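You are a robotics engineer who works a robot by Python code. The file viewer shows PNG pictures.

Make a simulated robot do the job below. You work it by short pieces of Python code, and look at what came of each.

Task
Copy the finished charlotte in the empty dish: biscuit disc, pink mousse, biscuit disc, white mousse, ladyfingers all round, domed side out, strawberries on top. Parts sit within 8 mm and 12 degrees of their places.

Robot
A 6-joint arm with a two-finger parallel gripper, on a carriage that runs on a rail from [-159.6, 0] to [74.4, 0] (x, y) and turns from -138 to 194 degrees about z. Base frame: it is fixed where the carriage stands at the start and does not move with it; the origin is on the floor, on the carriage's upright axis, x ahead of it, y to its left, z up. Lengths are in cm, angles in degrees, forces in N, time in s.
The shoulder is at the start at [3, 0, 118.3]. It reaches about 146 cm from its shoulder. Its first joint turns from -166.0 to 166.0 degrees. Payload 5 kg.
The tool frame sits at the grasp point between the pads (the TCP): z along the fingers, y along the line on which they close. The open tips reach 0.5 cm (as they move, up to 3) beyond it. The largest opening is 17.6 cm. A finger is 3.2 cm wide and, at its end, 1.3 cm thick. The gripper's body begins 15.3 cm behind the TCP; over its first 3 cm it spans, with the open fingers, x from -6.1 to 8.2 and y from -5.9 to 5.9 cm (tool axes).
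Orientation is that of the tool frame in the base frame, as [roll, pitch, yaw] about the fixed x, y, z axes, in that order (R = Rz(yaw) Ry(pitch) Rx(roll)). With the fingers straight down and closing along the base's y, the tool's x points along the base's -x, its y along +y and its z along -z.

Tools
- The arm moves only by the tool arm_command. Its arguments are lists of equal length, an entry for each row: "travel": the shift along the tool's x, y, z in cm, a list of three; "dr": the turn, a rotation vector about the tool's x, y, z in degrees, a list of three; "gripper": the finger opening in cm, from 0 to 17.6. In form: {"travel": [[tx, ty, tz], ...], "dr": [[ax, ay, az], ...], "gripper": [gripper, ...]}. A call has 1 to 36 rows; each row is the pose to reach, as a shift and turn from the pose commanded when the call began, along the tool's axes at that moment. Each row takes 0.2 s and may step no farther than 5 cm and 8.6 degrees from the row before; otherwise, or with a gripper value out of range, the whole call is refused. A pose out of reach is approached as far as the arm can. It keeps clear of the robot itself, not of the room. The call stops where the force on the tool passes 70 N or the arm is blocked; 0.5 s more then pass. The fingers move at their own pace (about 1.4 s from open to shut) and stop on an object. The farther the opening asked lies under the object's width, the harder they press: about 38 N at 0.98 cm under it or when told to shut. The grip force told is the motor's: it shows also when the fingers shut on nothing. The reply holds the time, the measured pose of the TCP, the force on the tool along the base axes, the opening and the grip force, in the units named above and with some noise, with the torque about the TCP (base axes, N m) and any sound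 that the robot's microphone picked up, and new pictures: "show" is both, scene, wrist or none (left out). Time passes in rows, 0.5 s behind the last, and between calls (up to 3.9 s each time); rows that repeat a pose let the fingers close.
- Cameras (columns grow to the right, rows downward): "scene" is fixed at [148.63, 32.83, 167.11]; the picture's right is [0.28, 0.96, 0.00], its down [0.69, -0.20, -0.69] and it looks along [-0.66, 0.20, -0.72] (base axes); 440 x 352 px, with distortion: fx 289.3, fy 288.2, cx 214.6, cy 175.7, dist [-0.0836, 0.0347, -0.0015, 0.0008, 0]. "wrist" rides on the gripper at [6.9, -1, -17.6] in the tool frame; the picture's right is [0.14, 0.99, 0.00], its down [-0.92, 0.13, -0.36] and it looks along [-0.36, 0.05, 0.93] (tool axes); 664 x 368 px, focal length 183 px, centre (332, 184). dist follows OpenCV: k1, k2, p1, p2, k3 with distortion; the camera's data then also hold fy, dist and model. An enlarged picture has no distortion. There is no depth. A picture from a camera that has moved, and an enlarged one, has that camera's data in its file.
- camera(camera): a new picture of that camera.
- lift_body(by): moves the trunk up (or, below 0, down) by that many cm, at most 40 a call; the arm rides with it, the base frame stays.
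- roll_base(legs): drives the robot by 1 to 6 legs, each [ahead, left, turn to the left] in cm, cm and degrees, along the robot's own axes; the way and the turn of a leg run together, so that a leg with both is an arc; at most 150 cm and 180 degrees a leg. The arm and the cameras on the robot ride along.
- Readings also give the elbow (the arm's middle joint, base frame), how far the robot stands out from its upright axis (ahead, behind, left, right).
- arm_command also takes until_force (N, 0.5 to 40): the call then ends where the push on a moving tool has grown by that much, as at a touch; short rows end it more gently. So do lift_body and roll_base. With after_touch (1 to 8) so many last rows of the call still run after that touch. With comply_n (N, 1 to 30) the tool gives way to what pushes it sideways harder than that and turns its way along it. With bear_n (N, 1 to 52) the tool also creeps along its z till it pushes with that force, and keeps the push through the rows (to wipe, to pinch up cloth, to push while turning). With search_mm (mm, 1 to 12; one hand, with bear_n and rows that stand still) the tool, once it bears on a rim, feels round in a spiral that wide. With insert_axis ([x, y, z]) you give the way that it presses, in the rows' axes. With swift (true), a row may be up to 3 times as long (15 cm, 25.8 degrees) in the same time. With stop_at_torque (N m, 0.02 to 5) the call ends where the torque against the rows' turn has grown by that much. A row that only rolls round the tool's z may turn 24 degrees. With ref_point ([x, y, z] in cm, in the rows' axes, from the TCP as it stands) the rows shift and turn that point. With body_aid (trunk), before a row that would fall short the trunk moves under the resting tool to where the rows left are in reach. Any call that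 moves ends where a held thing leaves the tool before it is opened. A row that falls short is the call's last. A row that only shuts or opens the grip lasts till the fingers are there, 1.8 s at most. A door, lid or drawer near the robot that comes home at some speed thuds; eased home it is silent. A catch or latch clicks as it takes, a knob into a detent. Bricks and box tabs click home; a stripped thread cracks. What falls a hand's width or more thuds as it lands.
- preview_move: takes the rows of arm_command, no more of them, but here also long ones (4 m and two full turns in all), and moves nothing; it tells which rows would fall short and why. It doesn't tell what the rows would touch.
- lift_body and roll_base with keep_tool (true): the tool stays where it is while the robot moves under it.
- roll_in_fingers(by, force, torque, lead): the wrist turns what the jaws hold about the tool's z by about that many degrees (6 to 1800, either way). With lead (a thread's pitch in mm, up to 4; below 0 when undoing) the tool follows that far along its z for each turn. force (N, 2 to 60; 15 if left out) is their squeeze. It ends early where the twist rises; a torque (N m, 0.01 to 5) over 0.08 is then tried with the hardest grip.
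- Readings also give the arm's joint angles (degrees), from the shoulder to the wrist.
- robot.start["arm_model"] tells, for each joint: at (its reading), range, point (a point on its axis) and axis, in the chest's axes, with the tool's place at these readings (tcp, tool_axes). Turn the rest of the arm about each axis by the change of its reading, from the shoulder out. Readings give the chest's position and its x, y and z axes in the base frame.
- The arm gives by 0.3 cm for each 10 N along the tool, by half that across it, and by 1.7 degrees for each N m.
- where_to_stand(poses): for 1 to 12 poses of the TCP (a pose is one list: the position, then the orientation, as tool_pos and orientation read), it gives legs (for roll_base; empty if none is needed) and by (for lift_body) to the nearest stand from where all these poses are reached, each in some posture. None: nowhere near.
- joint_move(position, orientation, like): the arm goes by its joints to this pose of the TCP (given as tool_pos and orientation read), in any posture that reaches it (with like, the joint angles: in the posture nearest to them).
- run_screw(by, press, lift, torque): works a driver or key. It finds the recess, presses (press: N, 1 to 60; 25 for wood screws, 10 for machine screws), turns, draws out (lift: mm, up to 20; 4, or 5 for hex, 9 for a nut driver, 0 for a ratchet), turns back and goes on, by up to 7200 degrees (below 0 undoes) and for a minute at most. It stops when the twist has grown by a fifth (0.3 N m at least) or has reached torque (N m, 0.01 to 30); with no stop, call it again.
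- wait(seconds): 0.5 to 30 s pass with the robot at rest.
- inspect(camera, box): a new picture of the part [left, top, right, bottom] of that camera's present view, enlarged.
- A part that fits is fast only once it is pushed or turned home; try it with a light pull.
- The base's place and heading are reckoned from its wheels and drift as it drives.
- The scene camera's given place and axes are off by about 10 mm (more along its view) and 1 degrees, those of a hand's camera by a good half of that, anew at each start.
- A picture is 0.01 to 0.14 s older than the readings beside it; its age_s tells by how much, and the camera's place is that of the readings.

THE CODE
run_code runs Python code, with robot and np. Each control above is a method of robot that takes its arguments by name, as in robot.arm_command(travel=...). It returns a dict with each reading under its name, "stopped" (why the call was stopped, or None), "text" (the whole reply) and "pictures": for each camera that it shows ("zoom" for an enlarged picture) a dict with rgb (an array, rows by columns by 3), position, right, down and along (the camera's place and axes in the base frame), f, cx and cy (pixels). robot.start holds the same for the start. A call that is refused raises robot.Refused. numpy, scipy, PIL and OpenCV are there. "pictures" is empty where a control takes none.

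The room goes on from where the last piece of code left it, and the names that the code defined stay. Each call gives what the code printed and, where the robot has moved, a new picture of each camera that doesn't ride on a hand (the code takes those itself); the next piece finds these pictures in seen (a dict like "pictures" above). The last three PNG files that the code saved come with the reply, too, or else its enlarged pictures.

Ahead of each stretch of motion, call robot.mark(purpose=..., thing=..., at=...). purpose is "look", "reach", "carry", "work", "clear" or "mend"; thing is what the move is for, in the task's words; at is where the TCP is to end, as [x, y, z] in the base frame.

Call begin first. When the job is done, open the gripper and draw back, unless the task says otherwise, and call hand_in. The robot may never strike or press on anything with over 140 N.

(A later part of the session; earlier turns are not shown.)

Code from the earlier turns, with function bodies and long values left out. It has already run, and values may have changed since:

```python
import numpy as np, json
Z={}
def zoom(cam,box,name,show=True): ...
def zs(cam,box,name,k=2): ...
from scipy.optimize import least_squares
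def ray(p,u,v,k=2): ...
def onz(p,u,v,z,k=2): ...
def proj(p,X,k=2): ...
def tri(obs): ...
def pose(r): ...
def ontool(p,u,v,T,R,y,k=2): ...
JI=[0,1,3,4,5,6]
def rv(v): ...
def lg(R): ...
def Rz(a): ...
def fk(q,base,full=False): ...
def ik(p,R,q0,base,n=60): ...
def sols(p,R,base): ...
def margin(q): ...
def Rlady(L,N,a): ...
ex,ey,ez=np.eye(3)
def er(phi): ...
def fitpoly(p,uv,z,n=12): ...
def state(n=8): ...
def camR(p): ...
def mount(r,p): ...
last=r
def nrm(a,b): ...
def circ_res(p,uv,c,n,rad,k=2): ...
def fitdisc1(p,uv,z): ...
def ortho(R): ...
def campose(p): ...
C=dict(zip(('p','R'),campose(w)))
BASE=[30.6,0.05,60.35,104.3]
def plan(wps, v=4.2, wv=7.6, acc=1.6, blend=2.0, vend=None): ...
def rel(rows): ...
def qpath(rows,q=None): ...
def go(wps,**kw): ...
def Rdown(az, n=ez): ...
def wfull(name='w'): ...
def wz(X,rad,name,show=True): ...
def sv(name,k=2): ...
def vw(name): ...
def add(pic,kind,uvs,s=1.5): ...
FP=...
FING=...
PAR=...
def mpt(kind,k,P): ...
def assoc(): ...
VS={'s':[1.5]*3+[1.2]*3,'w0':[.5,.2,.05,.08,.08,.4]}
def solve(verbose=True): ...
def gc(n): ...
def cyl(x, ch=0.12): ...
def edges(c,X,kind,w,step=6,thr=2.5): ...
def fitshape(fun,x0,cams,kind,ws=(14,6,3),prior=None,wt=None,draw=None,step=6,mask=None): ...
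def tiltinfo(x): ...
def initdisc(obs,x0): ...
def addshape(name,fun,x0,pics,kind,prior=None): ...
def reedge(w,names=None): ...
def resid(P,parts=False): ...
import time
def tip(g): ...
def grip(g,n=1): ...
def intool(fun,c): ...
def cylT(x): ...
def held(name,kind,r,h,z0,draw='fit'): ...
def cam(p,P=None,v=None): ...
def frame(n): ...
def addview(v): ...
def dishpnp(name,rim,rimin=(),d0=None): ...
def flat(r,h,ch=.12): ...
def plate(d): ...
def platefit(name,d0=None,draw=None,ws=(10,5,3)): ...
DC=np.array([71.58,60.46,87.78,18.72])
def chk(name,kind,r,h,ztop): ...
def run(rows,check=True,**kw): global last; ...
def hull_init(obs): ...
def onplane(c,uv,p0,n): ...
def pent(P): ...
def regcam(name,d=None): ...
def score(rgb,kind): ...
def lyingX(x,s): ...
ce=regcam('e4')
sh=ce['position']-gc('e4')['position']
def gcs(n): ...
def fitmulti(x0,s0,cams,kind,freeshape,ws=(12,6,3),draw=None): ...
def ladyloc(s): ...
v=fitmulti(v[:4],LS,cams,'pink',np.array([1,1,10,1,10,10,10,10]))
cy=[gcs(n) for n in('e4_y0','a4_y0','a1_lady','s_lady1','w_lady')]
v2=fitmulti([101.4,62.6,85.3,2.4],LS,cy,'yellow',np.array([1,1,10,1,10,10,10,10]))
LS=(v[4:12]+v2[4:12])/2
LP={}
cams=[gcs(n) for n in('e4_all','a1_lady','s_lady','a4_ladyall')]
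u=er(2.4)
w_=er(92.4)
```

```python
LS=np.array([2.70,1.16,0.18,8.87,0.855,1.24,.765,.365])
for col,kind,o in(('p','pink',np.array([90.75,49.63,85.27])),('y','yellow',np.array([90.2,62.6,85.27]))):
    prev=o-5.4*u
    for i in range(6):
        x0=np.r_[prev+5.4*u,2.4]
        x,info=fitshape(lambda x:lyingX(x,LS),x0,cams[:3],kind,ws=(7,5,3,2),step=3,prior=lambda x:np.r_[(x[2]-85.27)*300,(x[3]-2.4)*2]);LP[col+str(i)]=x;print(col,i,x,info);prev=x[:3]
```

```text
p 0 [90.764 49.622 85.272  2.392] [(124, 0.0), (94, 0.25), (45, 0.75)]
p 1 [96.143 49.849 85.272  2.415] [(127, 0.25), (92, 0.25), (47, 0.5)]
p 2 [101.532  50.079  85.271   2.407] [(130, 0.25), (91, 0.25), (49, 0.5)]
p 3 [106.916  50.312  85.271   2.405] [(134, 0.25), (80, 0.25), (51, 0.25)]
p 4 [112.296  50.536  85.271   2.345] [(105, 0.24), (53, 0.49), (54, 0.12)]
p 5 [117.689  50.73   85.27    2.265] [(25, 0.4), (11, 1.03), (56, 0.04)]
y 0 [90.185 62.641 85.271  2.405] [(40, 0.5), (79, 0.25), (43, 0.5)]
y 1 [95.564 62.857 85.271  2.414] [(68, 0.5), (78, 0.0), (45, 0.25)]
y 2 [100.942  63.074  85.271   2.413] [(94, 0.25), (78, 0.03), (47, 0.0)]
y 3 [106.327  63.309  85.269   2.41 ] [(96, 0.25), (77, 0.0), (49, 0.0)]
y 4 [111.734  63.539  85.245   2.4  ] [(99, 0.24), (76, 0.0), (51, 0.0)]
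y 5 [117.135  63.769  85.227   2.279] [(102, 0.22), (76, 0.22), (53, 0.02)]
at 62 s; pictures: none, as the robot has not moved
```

```python
Ln=LS[3]
def graspT(a,flip=False,se=1.9,n0=-0.3):
    R=Rlady(ey,ez,a);s0=se+n0/np.tan(np.radians(a));apex=np.array([0,Ln-s0,n0]);p=apex-2.96*R[:,2]+1.6*R[:,0]
    return p,(R@Rz(180) if flip else R)
def slotF(phi,r=5.36,lift=0.,d=None):
    d=PAR['dish'] if d is None else d
    N=er(phi);return np.array([d[0],d[1],d[2]-2.82+lift])+r*N,np.c_[np.cross(ez,N),ez,N]
def lyF(x): return x[:3],Rz(x[3])
def comp(F,G): return F[0]+F[1]@G[0],F[1]@G[1]
PH=PAR['dish'][3]-15
def best(F,G,base):
    s=[q for q in sols(*comp(F,G),base)];s.sort(key=lambda q:-margin(q));return s
for base in (BASE,[55,0.05,60.35,104.3],[66,0.05,60.35,104.3]):
  for a in (52,):
    print(base,a)
    for k in('p0','p2','p3','p4','p5','y0','y1','y2','y5'):
        print(k,[[(q.round().astype(int).tolist(),round(margin(q))) for q in best(lyF(LP[k]),graspT(a,f),base) if margin(q)>-5] for f in(0,1)])
    for k in range(12):
        print(round(PH+30*k),[[(q.round().astype(int).tolist(),round(margin(q))) for q in best(slotF(PH+30*k,lift=2.5),graspT(a,f),base) if margin(q)>-5] for f in(0,1)])
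```

```text
[30.6, 0.05, 60.35, 104.3] 52
p0 [[([5, 61, 65, -29, 99, -30], 16), ([5, 61, 65, 151, -99, 150], 13)], [([5, 61, 65, -29, 99, 150], 16), ([5, 61, 65, 151, -99, -30], 13)]]
p2 [[([10, 68, 46, -33, 106, -39], 9), ([10, 68, 46, 147, -106, 141], 9)], [([10, 68, 46, -33, 106, 141], 9), ([10, 68, 46, 147, -106, -39], 9)]]
p3 [[([12, 75, 31, -36, 112, -46], 3), ([12, 75, 31, 144, -112, 134], 3)], [([12, 75, 31, -36, 112, 134], 3), ([12, 75, 31, 144, -112, -46], 3)]]
p4 [[], []]
p5 [[], []]
y0 [[([1, 75, 31, 151, -118, 143], -3), ([1, 75, 31, -29, 118, -37], -3)], [([1, 75, 31, -29, 118, 143], -3), ([1, 75, 31, 151, -118, -37], -3)]]
y1 [[], []]
y2 [[], []]
y5 [[], []]
4 [[([19, 46, 80, 22, 86, -150], 22), ([19, 46, 80, -158, -86, 30], 6)], [([19, 46, 80, 22, 86, 30], 29), ([19, 46, 80, -158, -86, -150], 6)]]
34 [[([11, 52, 67, 10, 98, -166], 6)], [([11, 52, 67, 10, 98, 14], 17)]]
64 [[([2, 53, 64, -4, 100, 175], -3)], [([2, 53, 64, -4, 100, -5], 15)]]
94 [[([-6, 49, 73, -16, 92, 157], 15), ([-6, 49, 73, 164, -92, -23], 0)], [([-6, 49, 73, -16, 92, -23], 23), ([-6, 49, 73, 164, -92, 157], 0)]]
124 [[([-14, 42, 89, -29, 77, 144], 28), ([-14, 42, 89, 151, -77, -36], 13)], [([-14, 42, 89, -29, 77, -36], 38), ([-14, 42, 89, 151, -77, 144], 13)]]
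154 [[([-19, 33, 109, -44, 59, 136], 36), ([-19, 33, 109, 136, -59, -44], 28)], [([-19, 33, 109, -44, 59, -44], 38), ([-19, 33, 109, 136, -59, 136], 28)]]
184 [[([-19, 24, 128, -69, 40, 135], 19), ([-19, 24, 128, 111, -40, -45], 19)], [([-19, 24, 128, -69, 40, -45], 19), ([-19, 24, 128, 111, -40, 135], 19)]]
214 [[([-9, 18, 142, -118, 24, 150], 5), ([-9, 18, 142, 62, -24, -30], 5)], [([-9, 18, 142, -118, 24, -30], 5), ([-9, 18, 142, 62, -24, 150], 5)]]
244 [[([10, 16, 145, -24, -20, 12], 2), ([10, 16, 145, 156, 20, -168], 2)], [([10, 16, 145, 156, 20, 12], 2), ([10, 16, 145, -24, -20, -168], 2)]]
274 [[([25, 21, 135, 87, 32, -139], 12), ([25, 21, 135, -93, -32, 41], 12)], [([25, 21, 135, 87, 32, 41], 12), ([25, 21, 135, -93, -32, -139], 12)]]
304 [[([29, 29, 118, 54, 50, -134], 29), ([29, 29, 118, -126, -50, 46], 29)], [([29, 29, 118, 54, 50, 46], 29), ([29, 29, 118, -126, -50, -134], 29)]]
334 [[([26, 38, 98, 35, 69, -139], 33), ([26, 38, 98, -145, -69, 41], 19)], [([26, 38, 98, 35, 69, 41], 46), ([26, 38, 98, -145, -69, -139], 19)]]
[55, 0.05, 60.35, 104.3] 52
p0 [[([-8, 52, 87, -19, 90, -16], 25), ([-8, 52, 87, 161, -90, 164], 3)], [([-8, 52, 87, -19, 90, 164], 8), ([-8, 52, 87, 161, -90, -16], 3)]]
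p2 [[([-2, 55, 78, -24, 94, -22], 21), ([-2, 55, 78, 156, -94, 158], 8)], [([-2, 55, 78, -24, 94, 158], 14), ([-2, 55, 78, 156, -94, -22], 8)]]
p3 [[([1, 57, 73, -26, 96, -25], 19), ([1, 57, 73, 154, -96, 155], 10)], [([1, 57, 73, -26, 96, 155], 17), ([1, 57, 73, 154, -96, -25], 10)]]
p4 [[([4, 60, 67, -28, 98, -28], 17), ([4, 60, 67, 152, -98, 152], 12)], [([4, 60, 67, -28, 98, 152], 17), ([4, 60, 67, 152, -98, -28], 12)]]
p5 [[([6, 63, 59, 150, -101, 148], 14), ([6, 63, 59, -30, 101, -32], 14)], [([6, 63, 59, -30, 101, 148], 14), ([6, 63, 59, 150, -101, -32], 14)]]
y0 [[([-11, 61, 64, -17, 104, -18], 11), ([-11, 61, 64, 163, -104, 162], 1)], [([-11, 61, 64, -17, 104, 162], 10), ([-11, 61, 64, 163, -104, -18], 1)]]
y1 [[([-8, 63, 59, -20, 106, -21], 9), ([-8, 63, 59, 160, -106, 159], 4)], [([-8, 63, 59, -20, 106, 159], 9), ([-8, 63, 59, 160, -106, -21], 4)]]
y2 [[([-5, 66, 53, -22, 109, -25], 6), ([-5, 66, 53, 158, -109, 155], 6)], [([-5, 66, 53, -22, 109, 155], 6), ([-5, 66, 53, 158, -109, -25], 6)]]
y5 [[], []]
4 [[([7, 34, 106, 30, 69, -148], 24), ([7, 34, 106, -150, -69, 32], 14)], [([7, 34, 106, 30, 69, 32], 41), ([7, 34, 106, -150, -69, -148], 14)]]
34 [[([-2, 41, 92, 17, 82, -159], 13), ([-2, 41, 92, -163, -82, 21], 1)], [([-2, 41, 92, 17, 82, 21], 33), ([-2, 41, 92, -163, -82, -159], 1)]]
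64 [[([-11, 44, 85, 5, 89, -174], -2)], [([-11, 44, 85, 5, 89, 6], 26)]]
94 [[([-21, 43, 85, -8, 88, 170], 2)], [([-21, 43, 85, -8, 88, -10], 27)]]
124 [[([-30, 39, 95, -20, 80, 156], 16), ([-30, 39, 95, 160, -80, -24], 4)], [([-30, 39, 95, -20, 80, -24], 35), ([-30, 39, 95, 160, -80, 156], 4)]]
154 [[([-38, 33, 109, -34, 66, 147], 25), ([-38, 33, 109, 146, -66, -33], 18)], [([-38, 33, 109, -34, 66, -33], 38), ([-38, 33, 109, 146, -66, 147], 18)]]
184 [[([-43, 25, 127, -52, 50, 142], 20), ([-43, 25, 127, 128, -50, -38], 20)], [([-43, 25, 127, -52, 50, -38], 20), ([-43, 25, 127, 128, -50, 142], 20)]]
214 [[([-42, 17, 144, -86, 35, 148], 3), ([-42, 17, 144, 94, -35, -32], 3)], [([-42, 17, 144, -86, 35, -32], 3), ([-42, 17, 144, 94, -35, 148], 3)]]
244 [[], []]
274 [[], []]
304 [[([13, 18, 140, 76, 38, -145], 7), ([13, 18, 140, -104, -38, 35], 7)], [([13, 18, 140, 76, 38, 35], 7), ([13, 18, 140, -104, -38, -145], 7)]]
334 [[([12, 26, 123, 47, 54, -143], 24), ([12, 26, 123, -133, -54, 37], 24)], [([12, 26, 123, 47, 54, 37], 24), ([12, 26, 123, -133, -54, -143], 24)]]
[66, 0.05, 60.35, 104.3] 52
p0 [[([-15, 49, 93, -14, 88, -10], 27), ([-15, 49, 93, 166, -88, 170], -2)], [([-15, 49, 93, -14, 88, 170], 2), ([-15, 49, 93, 166, -88, -10], -2)]]
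p2 [[([-8, 52, 87, -19, 91, -16], 24), ([-8, 52, 87, 161, -91, 164], 3)], [([-8, 52, 87, -19, 91, 164], 8), ([-8, 52, 87, 161, -91, -16], 3)]]
p3 [[([-5, 53, 83, -21, 92, -18], 23), ([-5, 53, 83, 159, -92, 162], 5)], [([-5, 53, 83, -21, 92, 162], 10), ([-5, 53, 83, 159, -92, -18], 5)]]
p4 [[([-2, 55, 78, -23, 94, -21], 21), ([-2, 55, 78, 157, -94, 159], 7)], [([-2, 55, 78, -23, 94, 159], 13), ([-2, 55, 78, 157, -94, -21], 7)]]
p5 [[([1, 58, 72, -25, 96, -25], 19), ([1, 58, 72, 155, -96, 155], 9)], [([1, 58, 72, -25, 96, 155], 17), ([1, 58, 72, 155, -96, -25], 9)]]
y0 [[([-17, 58, 71, -12, 102, -12], 13), ([-17, 58, 71, 168, -102, 168], -4)], [([-17, 58, 71, -12, 102, 168], 4), ([-17, 58, 71, 168, -102, -12], -4)]]
y1 [[([-14, 60, 67, -15, 103, -15], 12), ([-14, 60, 67, 165, -103, 165], -1)], [([-14, 60, 67, -15, 103, 165], 7), ([-14, 60, 67, 165, -103, -15], -1)]]
y2 [[([-11, 61, 63, -17, 105, -18], 10), ([-11, 61, 63, 163, -105, 162], 1)], [([-11, 61, 63, -17, 105, 162], 10), ([-11, 61, 63, 163, -105, -18], 1)]]
y5 [[([-3, 69, 44, -24, 113, -29], 2), ([-3, 69, 44, 156, -113, 151], 2)], [([-3, 69, 44, 156, -113, -29], 2), ([-3, 69, 44, -24, 113, 151], 2)]]
4 [[([-1, 31, 114, 36, 63, -147], 25), ([-1, 31, 114, -144, -63, 33], 20)], [([-1, 31, 114, 36, 63, 33], 33), ([-1, 31, 114, -144, -63, -147], 20)]]
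34 [[([-9, 37, 99, 22, 77, -156], 16), ([-9, 37, 99, -158, -77, 24], 6)], [([-9, 37, 99, 22, 77, 24], 38), ([-9, 37, 99, -158, -77, -156], 6)]]
64 [[([-18, 42, 89, 9, 86, -169], 3)], [([-18, 42, 89, 9, 86, 11], 29)]]
94 [[([-28, 43, 87, -3, 88, 176], -4)], [([-28, 43, 87, -3, 88, -4], 27)]]
124 [[([-38, 40, 93, -15, 82, 162], 10), ([-38, 40, 93, 165, -82, -18], -1)], [([-38, 40, 93, -15, 82, -18], 33), ([-38, 40, 93, 165, -82, 162], -1)]]
154 [[([-47, 34, 106, -28, 70, 150], 22), ([-47, 34, 106, 152, -70, -30], 12)], [([-47, 34, 106, -28, 70, -30], 41), ([-47, 34, 106, 152, -70, 150], 12)]]
184 [[([-53, 27, 123, -45, 55, 144], 24), ([-53, 27, 123, 135, -55, -36], 24)], [([-53, 27, 123, -45, 55, -36], 24), ([-53, 27, 123, 135, -55, 144], 24)]]
214 [[([-55, 19, 140, -72, 40, 146], 7), ([-55, 19, 140, 108, -40, -34], 7)], [([-55, 19, 140, -72, 40, -34], 7), ([-55, 19, 140, 108, -40, 146], 7)]]
244 [[], []]
274 [[], []]
304 [[([1, 15, 148, 93, 34, -151], -1), ([1, 15, 148, -87, -34, 29], -1)], [([1, 15, 148, 93, 34, 29], -1), ([1, 15, 148, -87, -34, -151], -1)]]
334 [[([4, 23, 131, 56, 48, -144], 16), ([4, 23, 131, -124, -48, 36], 16)], [([4, 23, 131, 56, 48, 36], 16), ([4, 23, 131, -124, -48, -144], 16)]]
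at 62 s; pictures: none, as the robot has not moved
```

```python
for bx,bz in((30.6,104.3),(30.6,103.3),(28,103.3),(26,103.3),(33,103.3)):
  for a in(46,47,48,49,50,51):
    b=[bx,.05,60.35,bz];G=graspT(a)
    q1,ok=ik(*comp(lyF(LP['y0']),G),[1,72,35,-29,112,-37],b)
    q2,_=ik(*comp(slotF(PH+240,lift=1.9),G),[10,16,145,-24,-20,12],b);q3,_=ik(*comp(slotF(PH+240,r=6,lift=3.3),G),q2,b)
    print(bx,bz,a,ok,'pick j3,j5',q1[[2,4]].round(1),'place j3',q2[2].round(1),q3[2].round(1))
q=np.array(last['joint angles'])[JI];print(fk(q,BASE)[0],last['tool_pos'])
```

```text
30.6 104.3 46 True pick j3,j5 [ 40.1 109.2] place j3 149.6 149.6
30.6 104.3 47 True pick j3,j5 [ 38.7 110.6] place j3 148.9 149.0
30.6 104.3 48 True pick j3,j5 [ 37.3 112. ] place j3 148.2 148.3
30.6 104.3 49 True pick j3,j5 [ 35.8 113.4] place j3 147.5 147.6
30.6 104.3 50 True pick j3,j5 [ 34.2 114.9] place j3 146.8 146.9
30.6 104.3 51 True pick j3,j5 [ 32.6 116.4] place j3 146.1 146.1
30.6 103.3 46 True pick j3,j5 [ 39.8 109.8] place j3 149.1 149.2
30.6 103.3 47 True pick j3,j5 [ 38.4 111.2] place j3 148.5 148.5
30.6 103.3 48 True pick j3,j5 [ 37.  112.6] place j3 147.8 147.8
30.6 103.3 49 True pick j3,j5 [ 35.5 114. ] place j3 147.1 147.1
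30.6 103.3 50 True pick j3,j5 [ 34.  115.5] place j3 146.4 146.4
30.6 103.3 51 True pick j3,j5 [ 32.4 116.9] place j3 145.7 145.6
28 103.3 46 True pick j3,j5 [ 33.7 112.5] place j3 147.2 147.2
28 103.3 47 True pick j3,j5 [ 32. 114.] place j3 146.5 146.5
28 103.3 48 True pick j3,j5 [ 30.2 115.6] place j3 145.8 145.8
28 103.3 49 True pick j3,j5 [ 28.2 117.2] place j3 145.1 145.2
28 103.3 50 True pick j3,j5 [ 26. 119.] place j3 144.4 144.5
28 103.3 51 True pick j3,j5 [ 23.5 120.8] place j3 143.7 143.7
26 103.3 46 True pick j3,j5 [ 27.5 115.3] place j3 145.6 145.6
26 103.3 47 True pick j3,j5 [ 25.1 117.1] place j3 144.9 145.0
26 103.3 48 True pick j3,j5 [ 22.4 119.1] place j3 144.2 144.3
26 103.3 49 True pick j3,j5 [ 19.  121.4] place j3 143.6 143.6
26 103.3 50 True pick j3,j5 [ 13.4 124.7] place j3 142.9 142.9
26 103.3 51 False pick j3,j5 [ 11.  126.5] place j3 142.2 142.2
33 103.3 46 True pick j3,j5 [ 44.4 107.8] place j3 150.8 150.9
33 103.3 47 True pick j3,j5 [ 43.2 109.2] place j3 150.2 150.1
33 103.3 48 True pick j3,j5 [ 42.  110.5] place j3 149.5 149.4
33 103.3 49 True pick j3,j5 [ 40.7 111.8] place j3 148.7 148.7
33 103.3 50 True pick j3,j5 [ 39.4 113.2] place j3 148.0 148.0
33 103.3 51 True pick j3,j5 [ 38.1 114.5] place j3 147.3 147.3
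[71.73  60.515 94.289] [71.65, 60.57, 94.33]
at 62 s; pictures: none, as the robot has not moved
```

```python
def ikpos(p,q,base):
    q=np.array(q,float)
    for _ in range(40):
        p1,R1,ax,pts=fk(q,base,True);e=p-p1
        if np.linalg.norm(e)<1e-3:break
        J=np.cross(ax[:3],p1-pts[:3]).T;dq=np.degrees(np.linalg.solve(J.T@J+.1*np.eye(3),J.T@e));q[:3]+=dq*min(1,10/np.abs(dq).max())
    return q
def handpts(g):
    P=[];t=tip(g)
    for sy in(-1,1):
        for x in(-1.6,0,1.6):
            for z,yo in((t,1.3),(t-1.5,1.3),(t-3,1.3),(t-4.7,2.7),(t-7,2.2),(t-9.3,3.2)):
                P+=[[x,sy*g/2,z],[x,sy*(g/2+yo),z]]
    for x in(-6.5,0,8.7):
        for y in(-7,0,7):
            for z in(-15.3,-21,-27):P.append([x,y,z])
    return np.array(P)
def sdcyl(X,c,r,zt):
    a=np.hypot(X[:,0]-c[0],X[:,1]-c[1])-r;b=X[:,2]-zt
    return np.where((a>0)&(b>0),np.hypot(a,b),np.maximum(a,b))
BERRY=[]
def clear(X):
    d=PAR['dish'];out=[sdcyl(X,d,6.5,94.0),sdcyl(X,d,7.4,87.8),sdcyl(X,d,10,85),sdcyl(X,PAR['mod'],7.5,96.5),X[:,2]-np.where(X[:,0]>83,87,84.5),103-X[:,1]]
    if BERRY: out.append(sdcyl(X,d,4.6,96.3))
    return np.min(out)
LPT=np.array([[x,y,z] for x in(-1.35,1.35) for y in np.linspace(0,8.9,6) for z in(0,1.1)])
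def transit(A,qA,B,qB,gA,gB,load=None,need=1.5,n=24,verbose=True):
    # hybrid path: Bezier for the TCP, wrist joints blended; lowest arch that keeps clear
    d=PAR['dish'];bestp=None
    for hh in np.arange(0,20,1.5):
        for side in(0,4,-4,8,-8,12,-12):
            cost=hh+abs(side)*.8
            if bestp and cost>=bestp[0]:continue
            dv=B[0]-A[0];nv=np.array([-dv[1],dv[0],0]);nv/=np.linalg.norm(nv)+1e-9;zt=max(A[0][2],B[0][2])
            c1=A[0]+dv*.2+nv*side;c2=A[0]+dv*.85+nv*side;c1[2]=(A[0][2]+zt)/2+hh;c2[2]=(B[0][2]+zt)/2+hh
            q=np.array(qA,float);W=[];cl=[];ok=True
            for s in np.arange(1,n)/n:
                p=(1-s)**3*A[0]+3*(1-s)**2*s*c1+3*(1-s)*s*s*c2+s**3*B[0]
                q[3:]=qA[3:]+(qB[3:]-qA[3:])*s;q=ikpos(p,q,BASE);p1,R1=fk(q,BASE);g=gA+(gB-gA)*min(1,2*s)
                X=handpts(g) if load is None else np.r_[handpts(g),load]
                cl.append(clear(p1+X@R1.T));W.append((p1,R1,g))
                if cl[-1]<need*min(1,.4+4*min(s,1-s)) or margin(q)<1.2 or np.linalg.norm(p1-p)>.05:ok=False;break
            if ok:bestp=(cost,W,hh,side,min(cl))
    if verbose:print('arch',bestp[2:])
    return bestp[1]
def qnow(): return ik(C['p'],C['R'],np.array(last['joint angles'])[JI],BASE)[0]
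def pickq(T,qfrom):
    s=[q for q in sols(T[0],T[1],BASE) if margin(q)>1.2];s.sort(key=lambda q:np.abs(q-qfrom)[3:].sum()+abs(q[3]));return s[0]
def inv(F): return -F[1].T@F[0],F[1].T
OFF=np.array([0,0,.1])   # true = commanded + OFF
def rows_topick(key,a,retreat,gopen=4.2):
    G=graspT(a);T=comp(lyF(LP[key]),G);T=(T[0]-OFF,T[1])
    A=(C['p']+retreat,C['R']);qA=ik(*A,qnow(),BASE)[0]
    B=(T[0]+[0,0,3.5],T[1]);qB=ik(*B,[0,60,65,-25,100,-25],BASE)[0]
    W=transit(A,qA,B,qB,C['g'],gopen)
    return plan([(A[0],A[1],C['g'])]+W+[(B[0],B[1],gopen),(T[0]+[0,0,.7],T[1],gopen)],vend=.6,blend=2.5),T
print(ce['T']-C['p'])
rows,T=rows_topick('p0',52,np.array([0,0,4.]))
print(len(rows));print(qpath(rows).round().astype(int));print([round(clear(p+handpts(g)@R.T),1) for p,R,g in rows])
print(robot.preview_move(**rel(rows))['text'])
```

```text
[-0.053  0.051  0.105]
arch (np.float64(4.5), 0, np.float64(1.916907174012963))
14
[[  5  29 109   0  43 -27]
 [  5  28 109   0  43 -26]
 [  5  27 108   0  46 -26]
 [  5  28 103  -4  53 -27]
 [  5  31  97  -8  62 -28]
 [  5  35  91 -12  69 -28]
 [  5  39  85 -16  77 -29]
 [  6  44  79 -20  83 -30]
 [  6  49  74 -23  89 -30]
 [  6  53  70 -25  94 -30]
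 [  5  56  67 -27  97 -31]
 [  5  59  65 -29 100 -31]
 [  5  60  65 -29 100 -31]
 [  5  60  65 -29  99 -30]
 [  5  60  65 -29  99 -30]]
[np.float64(-0.9), np.float64(0.7), np.float64(2.5), np.float64(2.8), np.float64(2.4), np.float64(2.0), np.float64(4.2), np.float64(5.0), np.float64(4.0), np.float64(2.6), np.float64(1.1), np.float64(-0.3), np.float64(-1.1), np.float64(-1.5)]
every row is in reach
at 62 s; pictures: scene
```

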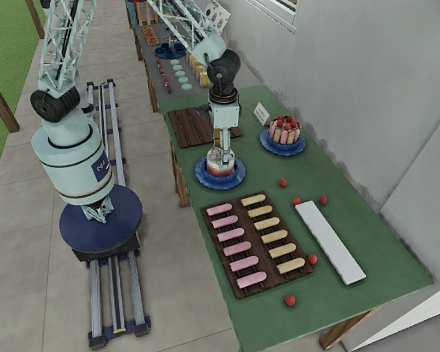

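```python
robot.mark(purpose='reach',thing='pink ladyfinger',at=T[0].tolist())
run(rows)
def ladyzoom(F,name,show=True,rad=1.6):
    return wz(F[0]+np.array([[0,0,.5],[0,8.9,.5]])@F[1].T,rad+.8,name,show)
def seelying(key,name,draw='fit'):
    ladyzoom(lyF(LP[key]),name,False);c=gc(name);x0=LP[key].copy();x0[:3]+=c['T']-C['p']-OFF
    x,info=fitshape(lambda x:lyingX(x,LS),x0,[c],'pink' if key[0]=='p' else 'yellow',ws=(10,5,3),step=4,prior=lambda x:(x[2:3]-x0[2])*20,draw=draw)
    print('seen',x,info,'vs expected',x-x0);return x,c
x,c=seelying('p0','f1');wfull('f1f');zs('scene',[200,185,250,225],'s_tmp')
```

```text
t 65.0 n 14 pos [90.64, 58.22, 88.86] err [0.13, -0.16, 0.15] rot [0.23, 0.11, -0.15] g 4.25 0.0 F [-0.8, -1.0, -0.9] q [  6.  60.  65. -29.  99. -30.]  
seen [90.805 49.107 85.035  2.274] [(154, 0.25)] vs expected [-0.088 -0.351 -0.292 -0.118]
at 65 s; pictures: scene, fit.png, f1f.png, s_tmp.png
```

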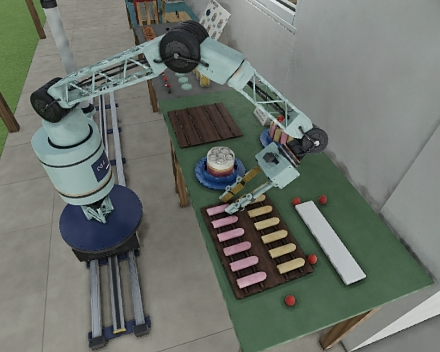

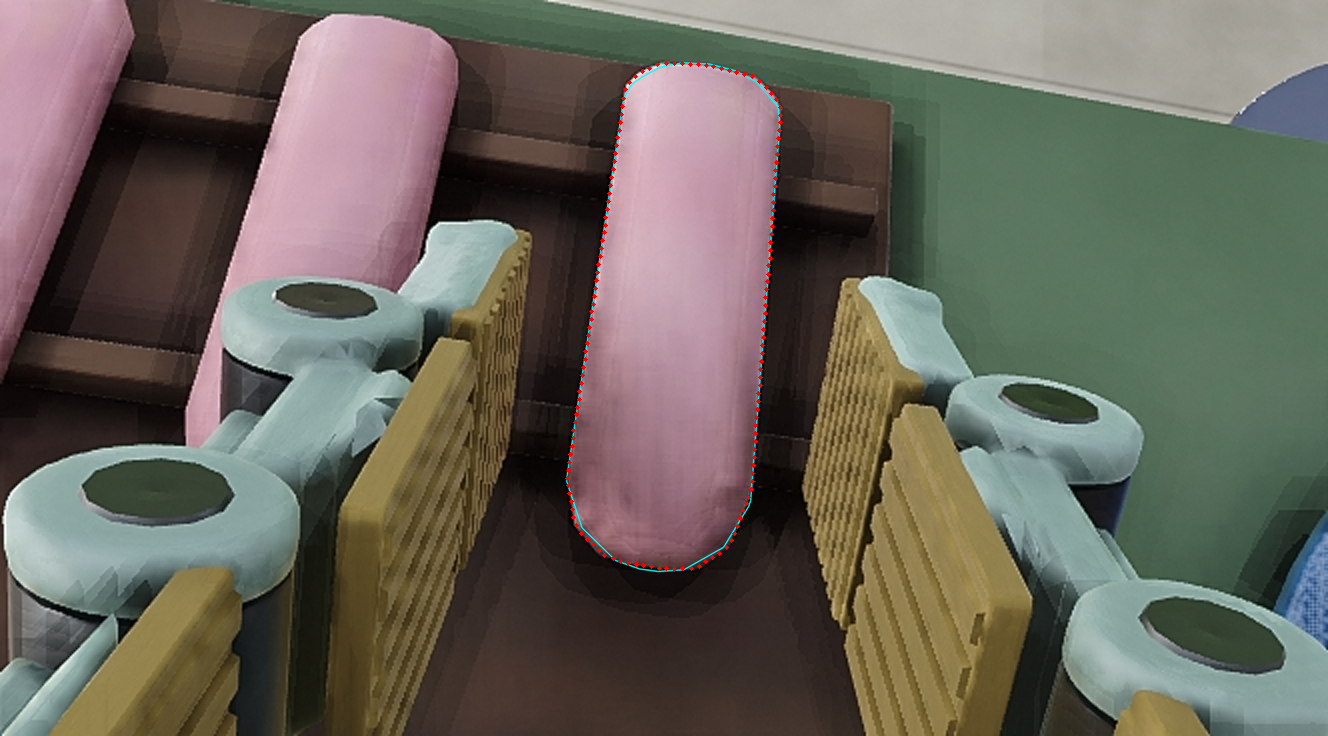

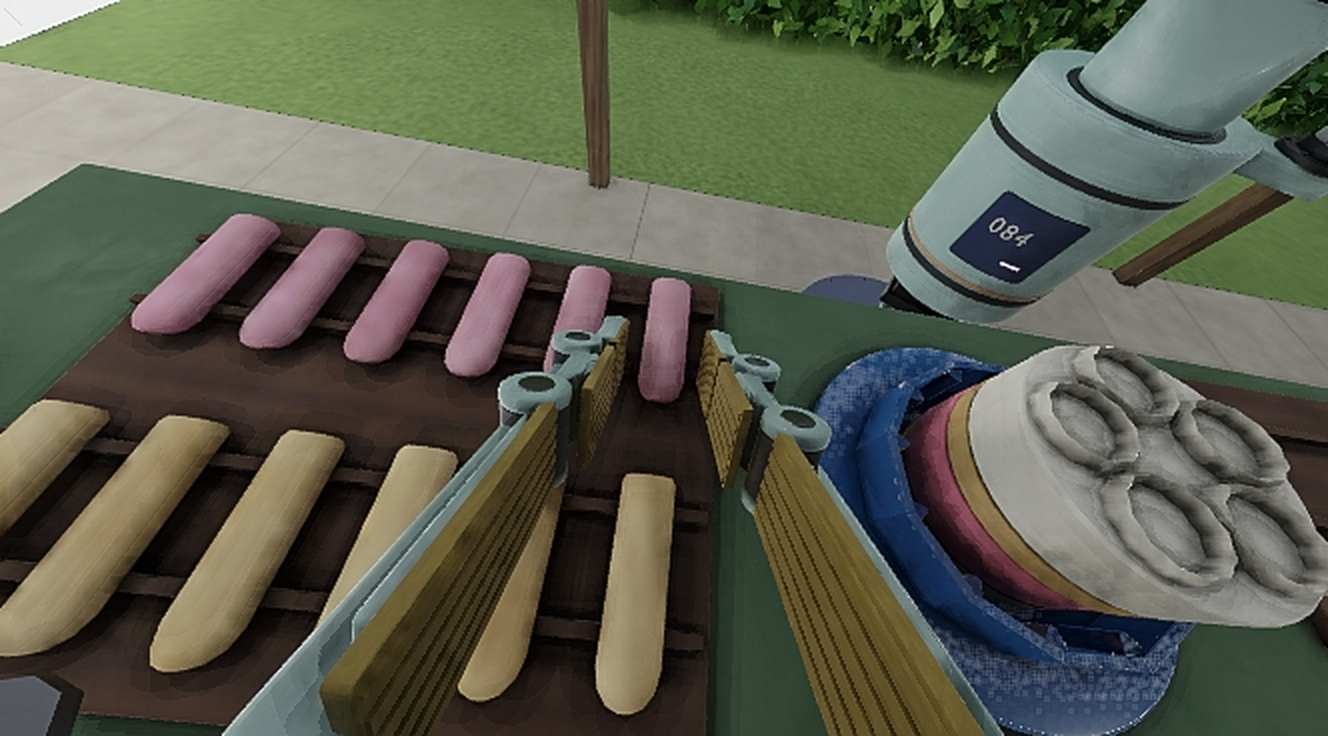

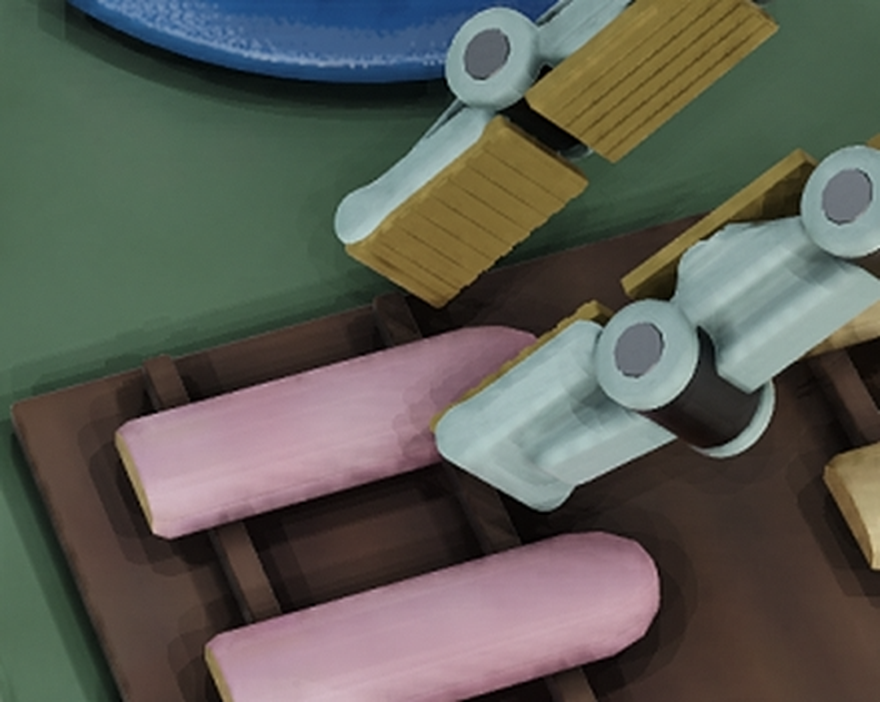

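```python
zs('wrist',[400,165,620,368],'f1_dish');zs('wrist',[55,95,290,200],'f1_pinks');zs('wrist',[290,150,385,215],'f1_fing')
zoom('wrist',[280,228,380,365],'f1_y0',False);zoom('wrist',[480,165,664,320],'f1_white',False)
Z['s_f1']=Z['s_tmp']
zoom('scene',[195,135,245,190],'s_stack',False)
```

```text
at 65 s; pictures: f1_dish.png, f1_pinks.png, f1_fing.png
```

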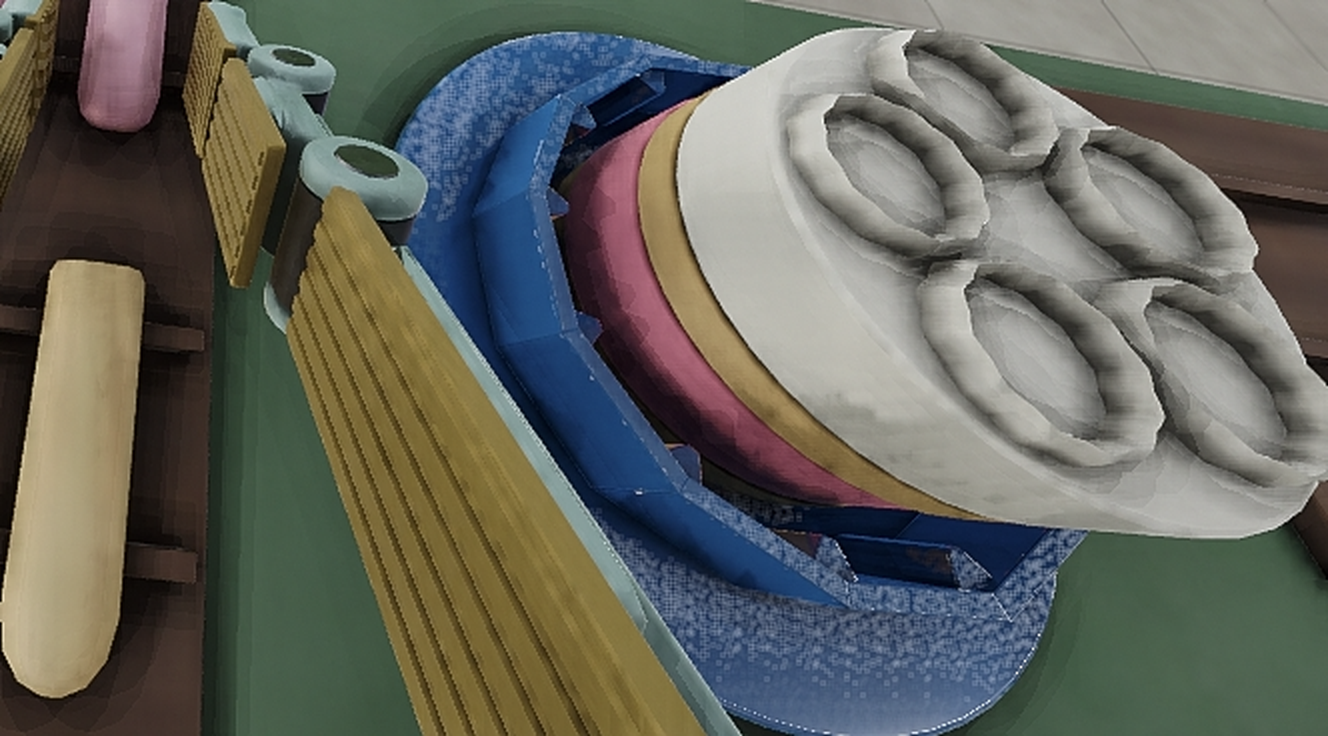

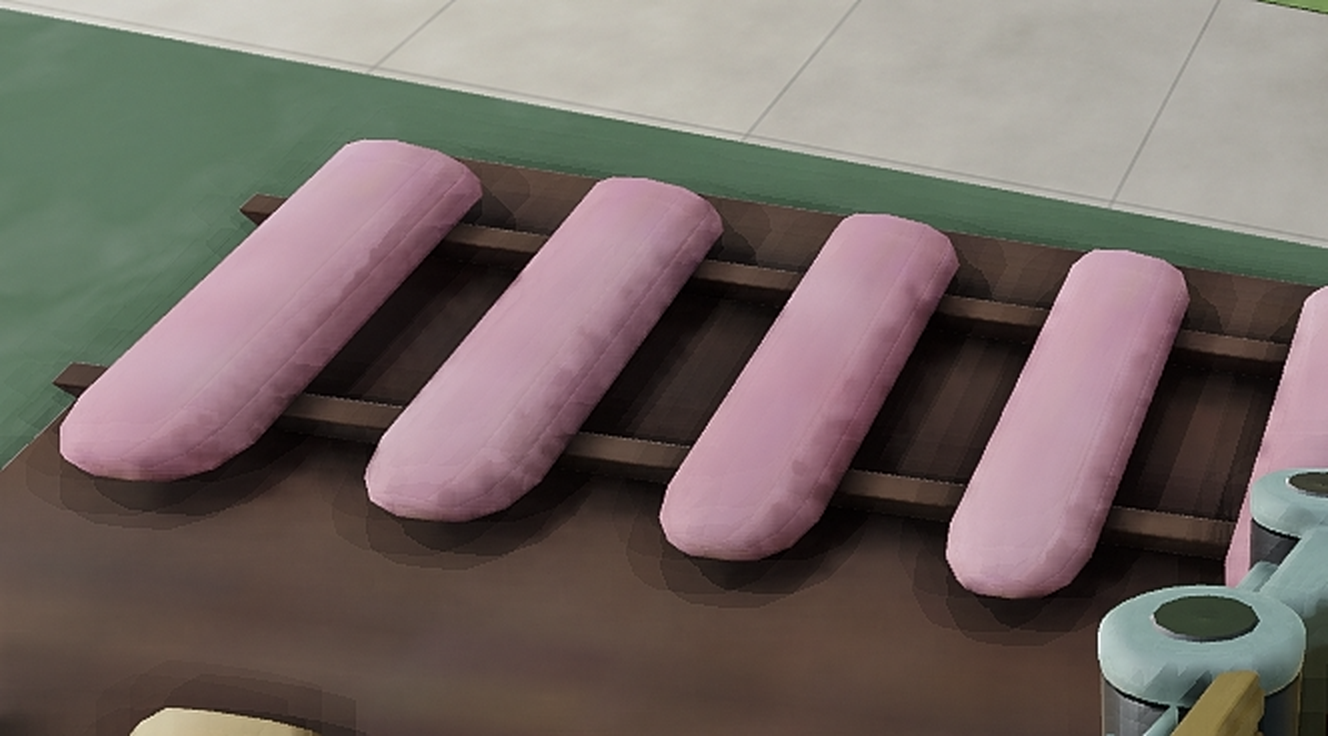

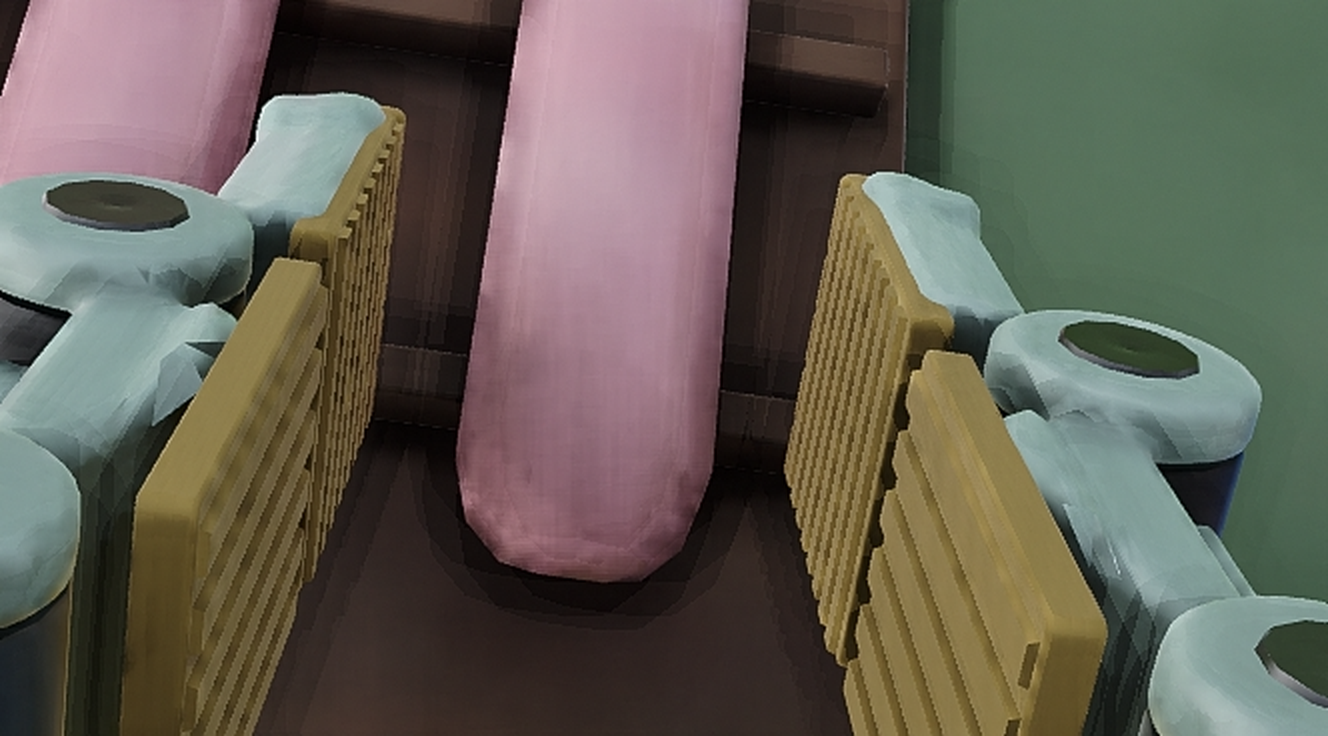

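```python
Z['e4']=Z['e4'];addview('f1');addview('e4');PAR['v_e4'][:3]=sh
for v in('a1','a2','a3','a4','e4','f1'):VS[v]=[.08]*3+[.1]*3
add('f1_dish','rim',[(556,95),(532,196),(562,333),(682,492),(848,607),(1009,621)],3);add('f1_dish','foot',[(473,215),(496,343),(598,492)],4)
FP['lb0'].append(('f1',(890,104)))
FING+=[('f1_fing',4.25,-1,[(405,110),(375,402),(332,228),(310,585)]),('f1_fing',4.25,1,[(843,175),(785,465),(908,320),(838,660)])];PAR['tip4.25']=np.array([3.0])
PAR['row']=np.array([90.76,49.62,90.19,62.64,85.27,2.4,5.385]);PAR['ls']=LS.copy();PAR['pl']=np.array([10.,.85]);LS0=LS.copy()
def rowx(key,P=None):
    r=(P or PAR)['row'];o=r[:2] if key[0]=='p' else r[2:4];return np.r_[o+int(key[1])*r[6]*er(r[5])[:2],r[4],r[5]]
X2={}
for key,pics in(('p0',['f1','e4_p0','a4_p0','s_lady1','a1_lady']),('p1',['e4_p0','s_f1']),('p2',['f1_pinks','s_lady1']),('p4',['f1_pinks','s_p5']),('p5',['f1_pinks','s_p5']),('y0',['f1_y0','s_lady1','a1_lady']),('y2',['e4_y0','a4_y0'])):
    for n in pics:X2[key,n]=dict(fun=lambda P,key=key:lyingX(rowx(key,P),P['ls']),kind='pink' if key[0]=='p' else 'yellow')
for n in('a4_dish','e4','f1_dish','s_dish','w_dish'):
    X2['plate',n]=dict(fun=lambda P:cyl(np.r_[P['dish'][:2],P['dish'][2]-P['geo'][2],0,0,P['pl']],.15),kind='bg')
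def reedge2(w):
    for (k,n),s in X2.items():s['E']=edges(gc(n),s['fun'](PAR),s['kind'],w,step=12,thr=4)
_res2=resid
def resid(P,parts=False):
    o=_res2(P,True);cache={}
    for (k,n),s in X2.items():
        if 'E' in s and len(s['E'][0]):
            E,N=s['E']
            if k not in cache:cache[k]=s['fun'](P)
            o[k+'@'+n]=((proj(cam(Z[n],P,vw(n)),cache[k],1)@N.T).max(0)-(E*N).sum(1))/1.0
    c=cam(Z['f1'],P,'f1');hw,ln,dg=P['fg'];tz=P['tip4.25'][0];X=np.array([[hw,0,tz],[-hw,0,tz],[hw,0,tz-ln],[-hw,0,tz-ln]])+[0,4.25/2+dg,0]
    o['sfing']=((proj(cam(Z['s_f1'],P),c['T']+X@c['R'].T)-[(343,249),(442,308),(503,115),(590,184)])/3).ravel()
    o['lsp']=(P['ls']-LS0)/[.2,.2,.1,.3,.05,.1,.05,.1]
    return o if parts else np.concatenate([np.array(x) for x in o.values()])
def solve(verbose=True,loss='soft_l1',fs=2,nf=15):
    assoc();ks=list(PAR);sz=np.cumsum([0]+[len(PAR[k]) for k in ks])
    un=lambda x:{k:x[a:b] for k,a,b in zip(ks,sz[:-1],sz[1:])}
    r=least_squares(lambda x:resid(un(x)),np.concatenate([PAR[k] for k in ks]),loss=loss,f_scale=fs,x_scale='jac',max_nfev=nf,ftol=1e-5)
    PAR.update(un(r.x));sg=un(np.sqrt(np.diag(np.linalg.pinv(r.jac.T@r.jac))))
    if verbose:
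        for k in ks:print(k,PAR[k],'+-',sg[k])
        print({k:round(float(np.median(np.abs(v))),1) for k,v in resid(PAR,True).items()})
t=time.time();solve(False);reedge2(9);solve(False,nf=8);print(time.time()-t)
```

```text
550.6637222766876
at 65 s; pictures: none, as the robot has not moved
```

```python
reedge2(3);solve(True,loss='cauchy',fs=2,nf=12)
```

```text
mt [-0.217  0.102  0.941] +- [0.038 0.029 0.123]
mr [ 0.319 -0.322 -0.591] +- [0.068 0.076 0.088]
fs [-0.] +- [0.002]
dish [71.513 60.416 87.904 18.738] +- [0.049 0.063 0.107 0.105]
mod [61.226 92.959 14.799] +- [0.088 0.129 0.319]
geo [7.325 6.85  2.811 6.121 0.348] +- [0.018 0.019 0.023 0.033 0.04 ]
fg [1.574 4.154 0.08 ] +- [0.014 0.04  0.028]
tip12.06 [2.124] +- [0.128]
tip17.59 [0.366] +- [0.12]
v_s [-0.135  0.806 -1.158  0.539  0.246 -0.769] +- [0.236 0.203 0.271 0.078 0.072 0.102]
v_w0 [ 0.03  -0.123  0.004 -0.036  0.003 -0.083] +- [0.141 0.113 0.048 0.073 0.074 0.129]
v_a1 [-0.012 -0.077 -0.064 -0.029 -0.105  0.046] +- [0.047 0.053 0.049 0.064 0.07  0.053]
v_a2 [ 0.095  0.092  0.077 -0.001 -0.027  0.035] +- [0.054 0.058 0.047 0.058 0.066 0.056]
p_lb1 [86.352 72.844 84.56 ] +- [0.091 0.108 0.118]
p_lb0 [87.333 47.942 84.555] +- [0.075 0.075 0.113]
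p_b0 [24.629 47.954 84.975] +- [0.341 0.114 0.283]
p_b1 [22.821 77.737 83.999] +- [1.07  1.215 0.914]
p_b2 [52.594 77.517 84.612] +- [0.077 0.116 0.125]
p_sg [48.147 89.542 83.88 ] +- [0.115 0.15  0.137]
x_d1 [50.131 50.451 86.477  0.004 -0.187  5.173  1.298] +- [0.057 0.058 0.112 0.004 0.004 0.014 0.025]
x_pink [45.807 70.408 88.252  0.002  0.002  5.19   2.784] +- [0.073 0.079 0.111 0.001 0.002 0.014 0.017]
x_d2 [26.126 59.033 86.694 -0.006  0.131  5.182  1.3  ] +- [0.116 0.085 0.118 0.002 0.002 0.015 0.018]
v_a3 [ 0.003 -0.075 -0.027  0.019  0.183 -0.051] +- [0.055 0.06  0.047 0.057 0.065 0.057]
v_a4 [ 0.007  0.026  0.022  0.07   0.069 -0.049] +- [0.049 0.053 0.044 0.066 0.067 0.058]
v_f1 [-0.091  0.05  -0.012  0.042  0.008 -0.009] +- [0.081 0.079 0.057 0.101 0.094 0.091]
v_e4 [0. 0. 0. 0. 0. 0.] +- [0.08 0.08 0.08 0.1  0.1  0.1 ]
tip4.25 [2.89] +- [0.123]
row [-12896.617  58311.445 278991.271  57959.866 127327.378 -23474.267 122192.961] +- [0. 0. 0. 0. 0. 0. 0.]
ls [2.7   1.16  0.18  8.87  0.855 1.24  0.765 0.365] +- [0.2  0.2  0.1  0.3  0.05 0.1  0.05 0.1 ]
pl [-28476.657  20497.39 ] +- [0. 0.]
{'s_dish:rim': 0.8, 'w_dish:rim': 0.4, 'a1_dish:rim': 0.6, 'a1_dish:rimin': 0.5, 'a1_dish:ribfoot': 0.8, 'a1_dish:ribtop': 1.2, 'a2_dish:rim': 0.7, 'a2_dish:rimin': 0.6, 'a2_dish:foot': 0.7, 'a2_dish:ribtop': 0.4, 'a2_dish:ribfoot': 0.1, 's_dish:foot': 0.5, 'a1_model:mrim': 0.4, 'a1_model:mfoot': 0.1, 'a2_model:mrim': 0.2, 'a2_model:mfoot': 0.4, 's_model:mrim': 0.3, 'a4_dish:rim': 0.7, 'a4_dish:rimin': 0.5, 'a3_dish:rim': 0.9, 'a3_dish:rimin': 0.6, 'a3_dish:foot': 0.4, 'f1_dish:rim': 0.6, 'f1_dish:foot': 1.2, 'lb1': 0.7, 'lb0': 0.5, 'b0': 0.3, 'b1': 0.2, 'b2': 0.2, 'sg': 0.2, 'a2_fL:f': 0.9, 'a2_fR:f': 0.8, 'w_fingL:f': 0.6, 'w_lady:f': 1.2, 'f1_fing:f': 0.9, 'prior': 0.5, 'pvs':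 0.5, 'pvw0': 0.1, 'pva1': 0.6, 'pva2': 0.7, 'pva3': 0.4, 'pva4': 0.4, 'pvf1': 0.3, 'pve4': 0.0, 'tipprior': 1.3, 'd1@a2_d1': 0.1, 'd1@a1_d1b': 0.2, 'd1@s_d1': 0.1, 'pink@s_mousse': 0.2, 'pink@a2_pink': 0.2, 'pink@a3_pink': 0.2, 'pink@a4_pink': 0.3, 'd2@s_d2': 0.2, 'd2@a1_d2': 0.2, 'd2@a3_d2': 0.3, 'd2@a4_d2': 0.3, 'd2pr': 0.3, 'sfing': 1.0, 'lsp': 0.0}
at 65 s; pictures: none, as the robot has not moved
```

```python
PAR['row']=np.array([90.78,49.58,90.21,62.6,85.41,2.4,5.385]);PAR['pl']=np.array([10.,.85])
PAR['v_e4'][:3]=PAR['dish'][:3]-platefit('e4',DC)[0]
t=time.time();reedge2(9);solve(False,nf=6);reedge2(3);solve(True,loss='cauchy',nf=8);print(time.time()-t)
```

```text
mt [-0.202  0.151  0.974] +- [0.032 0.022 0.104]
mr [ 0.441 -0.338 -0.51 ] +- [0.05  0.05  0.075]
fs [-0.002] +- [0.002]
dish [71.486 60.308 87.989 18.657] +- [0.048 0.051 0.089 0.09 ]
mod [61.273 92.734 14.82 ] +- [0.078 0.118 0.309]
geo [7.299 6.826 2.772 6.09  0.334] +- [0.019 0.019 0.017 0.032 0.039]
fg [1.579 4.146 0.101] +- [0.013 0.04  0.026]
tip12.06 [2.172] +- [0.104]
tip17.59 [0.409] +- [0.095]
v_s [-0.55   0.529 -1.418  0.647  0.213 -0.863] +- [0.221 0.145 0.221 0.047 0.044 0.081]
v_w0 [-0.069 -0.032  0.018 -0.056 -0.021 -0.075] +- [0.132 0.107 0.048 0.069 0.067 0.126]
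v_a1 [-0.02  -0.069 -0.117  0.035 -0.061  0.052] +- [0.046 0.049 0.042 0.056 0.052 0.047]
v_a2 [ 0.104  0.11   0.044 -0.018 -0.008  0.045] +- [0.053 0.052 0.041 0.053 0.055 0.051]
p_lb1 [86.298 72.661 84.69 ] +- [0.093 0.094 0.104]
p_lb0 [87.279 47.861 84.627] +- [0.077 0.059 0.099]
p_b0 [24.678 47.984 84.93 ] +- [0.336 0.109 0.271]
p_b1 [23.003 77.629 84.05 ] +- [1.061 1.209 0.906]
p_b2 [52.666 77.38  84.696] +- [0.07  0.11  0.109]
p_sg [48.252 89.369 83.976] +- [0.105 0.143 0.121]
x_d1 [50.162 50.422 86.501  0.002 -0.19   5.159  1.295] +- [0.056 0.053 0.093 0.004 0.003 0.014 0.025]
x_pink [45.883 70.31  88.304  0.001  0.002  5.173  2.777] +- [0.067 0.073 0.092 0.001 0.002 0.014 0.016]
x_d2 [26.259 59.001 86.712 -0.008  0.13   5.163  1.297] +- [0.111 0.077 0.096 0.002 0.001 0.014 0.018]
v_a3 [ 0.031 -0.057 -0.028  0.019  0.186 -0.041] +- [0.053 0.054 0.043 0.05  0.051 0.051]
v_a4 [-0.036 -0.024  0.06   0.042  0.054 -0.045] +- [0.048 0.046 0.038 0.051 0.049 0.047]
v_f1 [-0.19   0.012  0.021 -0.038 -0.115  0.062] +- [0.079 0.068 0.047 0.077 0.071 0.064]
v_e4 [-0.044  0.077 -0.034  0.046 -0.004 -0.039] +- [0.048 0.048 0.041 0.06  0.058 0.053]
tip4.25 [2.951] +- [0.096]
row [90.665 49.485 90.118 62.483 85.521  2.395  5.388] +- [0.079 0.055 0.078 0.062 0.091 0.083 0.014]
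ls [2.643 1.128 0.294 8.845 0.845 1.347 0.795 0.356] +- [0.011 0.011 0.021 0.024 0.014 0.041 0.009 0.016]
pl [9.959 0.845] +- [0.025 0.03 ]
{'s_dish:rim': 0.7, 'w_dish:rim': 0.5, 'a1_dish:rim': 0.7, 'a1_dish:rimin': 0.5, 'a1_dish:ribfoot': 0.9, 'a1_dish:ribtop': 1.2, 'a2_dish:rim': 0.8, 'a2_dish:rimin': 0.4, 'a2_dish:foot': 0.8, 'a2_dish:ribtop': 0.4, 'a2_dish:ribfoot': 0.1, 's_dish:foot': 0.3, 'a1_model:mrim': 0.4, 'a1_model:mfoot': 0.4, 'a2_model:mrim': 0.2, 'a2_model:mfoot': 0.5, 's_model:mrim': 0.4, 'a4_dish:rim': 0.7, 'a4_dish:rimin': 0.4, 'a3_dish:rim': 0.9, 'a3_dish:rimin': 0.7, 'a3_dish:foot': 0.5, 'f1_dish:rim': 0.8, 'f1_dish:foot': 0.6, 'lb1': 0.9, 'lb0': 0.7, 'b0': 0.3, 'b1': 0.2, 'b2': 0.2, 'sg': 0.2, 'a2_fL:f': 0.9, 'a2_fR:f': 0.8, 'w_fingL:f': 0.6, 'w_lady:f': 1.1, 'f1_fing:f': 0.9, 'prior': 0.6, 'pvs': 0.5, 'pvw0': 0.2, 'pva1': 0.6, 'pva2': 0.5, 'pva3': 0.4, 'pva4': 0.4, 'pvf1': 0.5, 'pve4': 0.4, 'tipprior': 0.9, 'd1@a2_d1': 0.1, 'd1@a1_d1b': 0.2, 'd1@s_d1': 0.2, 'pink@s_mousse': 0.2, 'pink@a2_pink': 0.2, 'pink@a3_pink': 0.2, 'pink@a4_pink': 0.3, 'd2@s_d2': 0.2, 'd2@a1_d2': 0.2, 'd2@a3_d2': 0.3, 'd2@a4_d2': 0.4, 'd2pr': 0.1, 'p0@f1': 0.6, 'p0@e4_p0': 0.2, 'p0@a4_p0': 0.2, 'p0@s_lady1': 0.1, 'p0@a1_lady': 0.1, 'p1@e4_p0': 0.1, 'p1@s_f1': 0.4, 'p2@f1_pinks': 0.4, 'p2@s_lady1': 0.1, 'p4@f1_pinks': 0.3, 'p4@s_p5': 0.3, 'p5@f1_pinks': 0.3, 'p5@s_p5': 0.4, 'y0@f1_y0': 0.3, 'y0@s_lady1': 0.2, 'y0@a1_lady': 0.2, 'y2@e4_y0': 0.4, 'y2@a4_y0': 0.3, 'plate@a4_dish': 0.2, 'plate@e4': 0.2, 'plate@f1_dish': 0.2, 'plate@s_dish': 0.2, 'plate@w_dish': 0.3, 'sfing': 1.1, 'lsp': 0.2}
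46.87471389770508
at 65 s; pictures: none, as the robot has not moved
```

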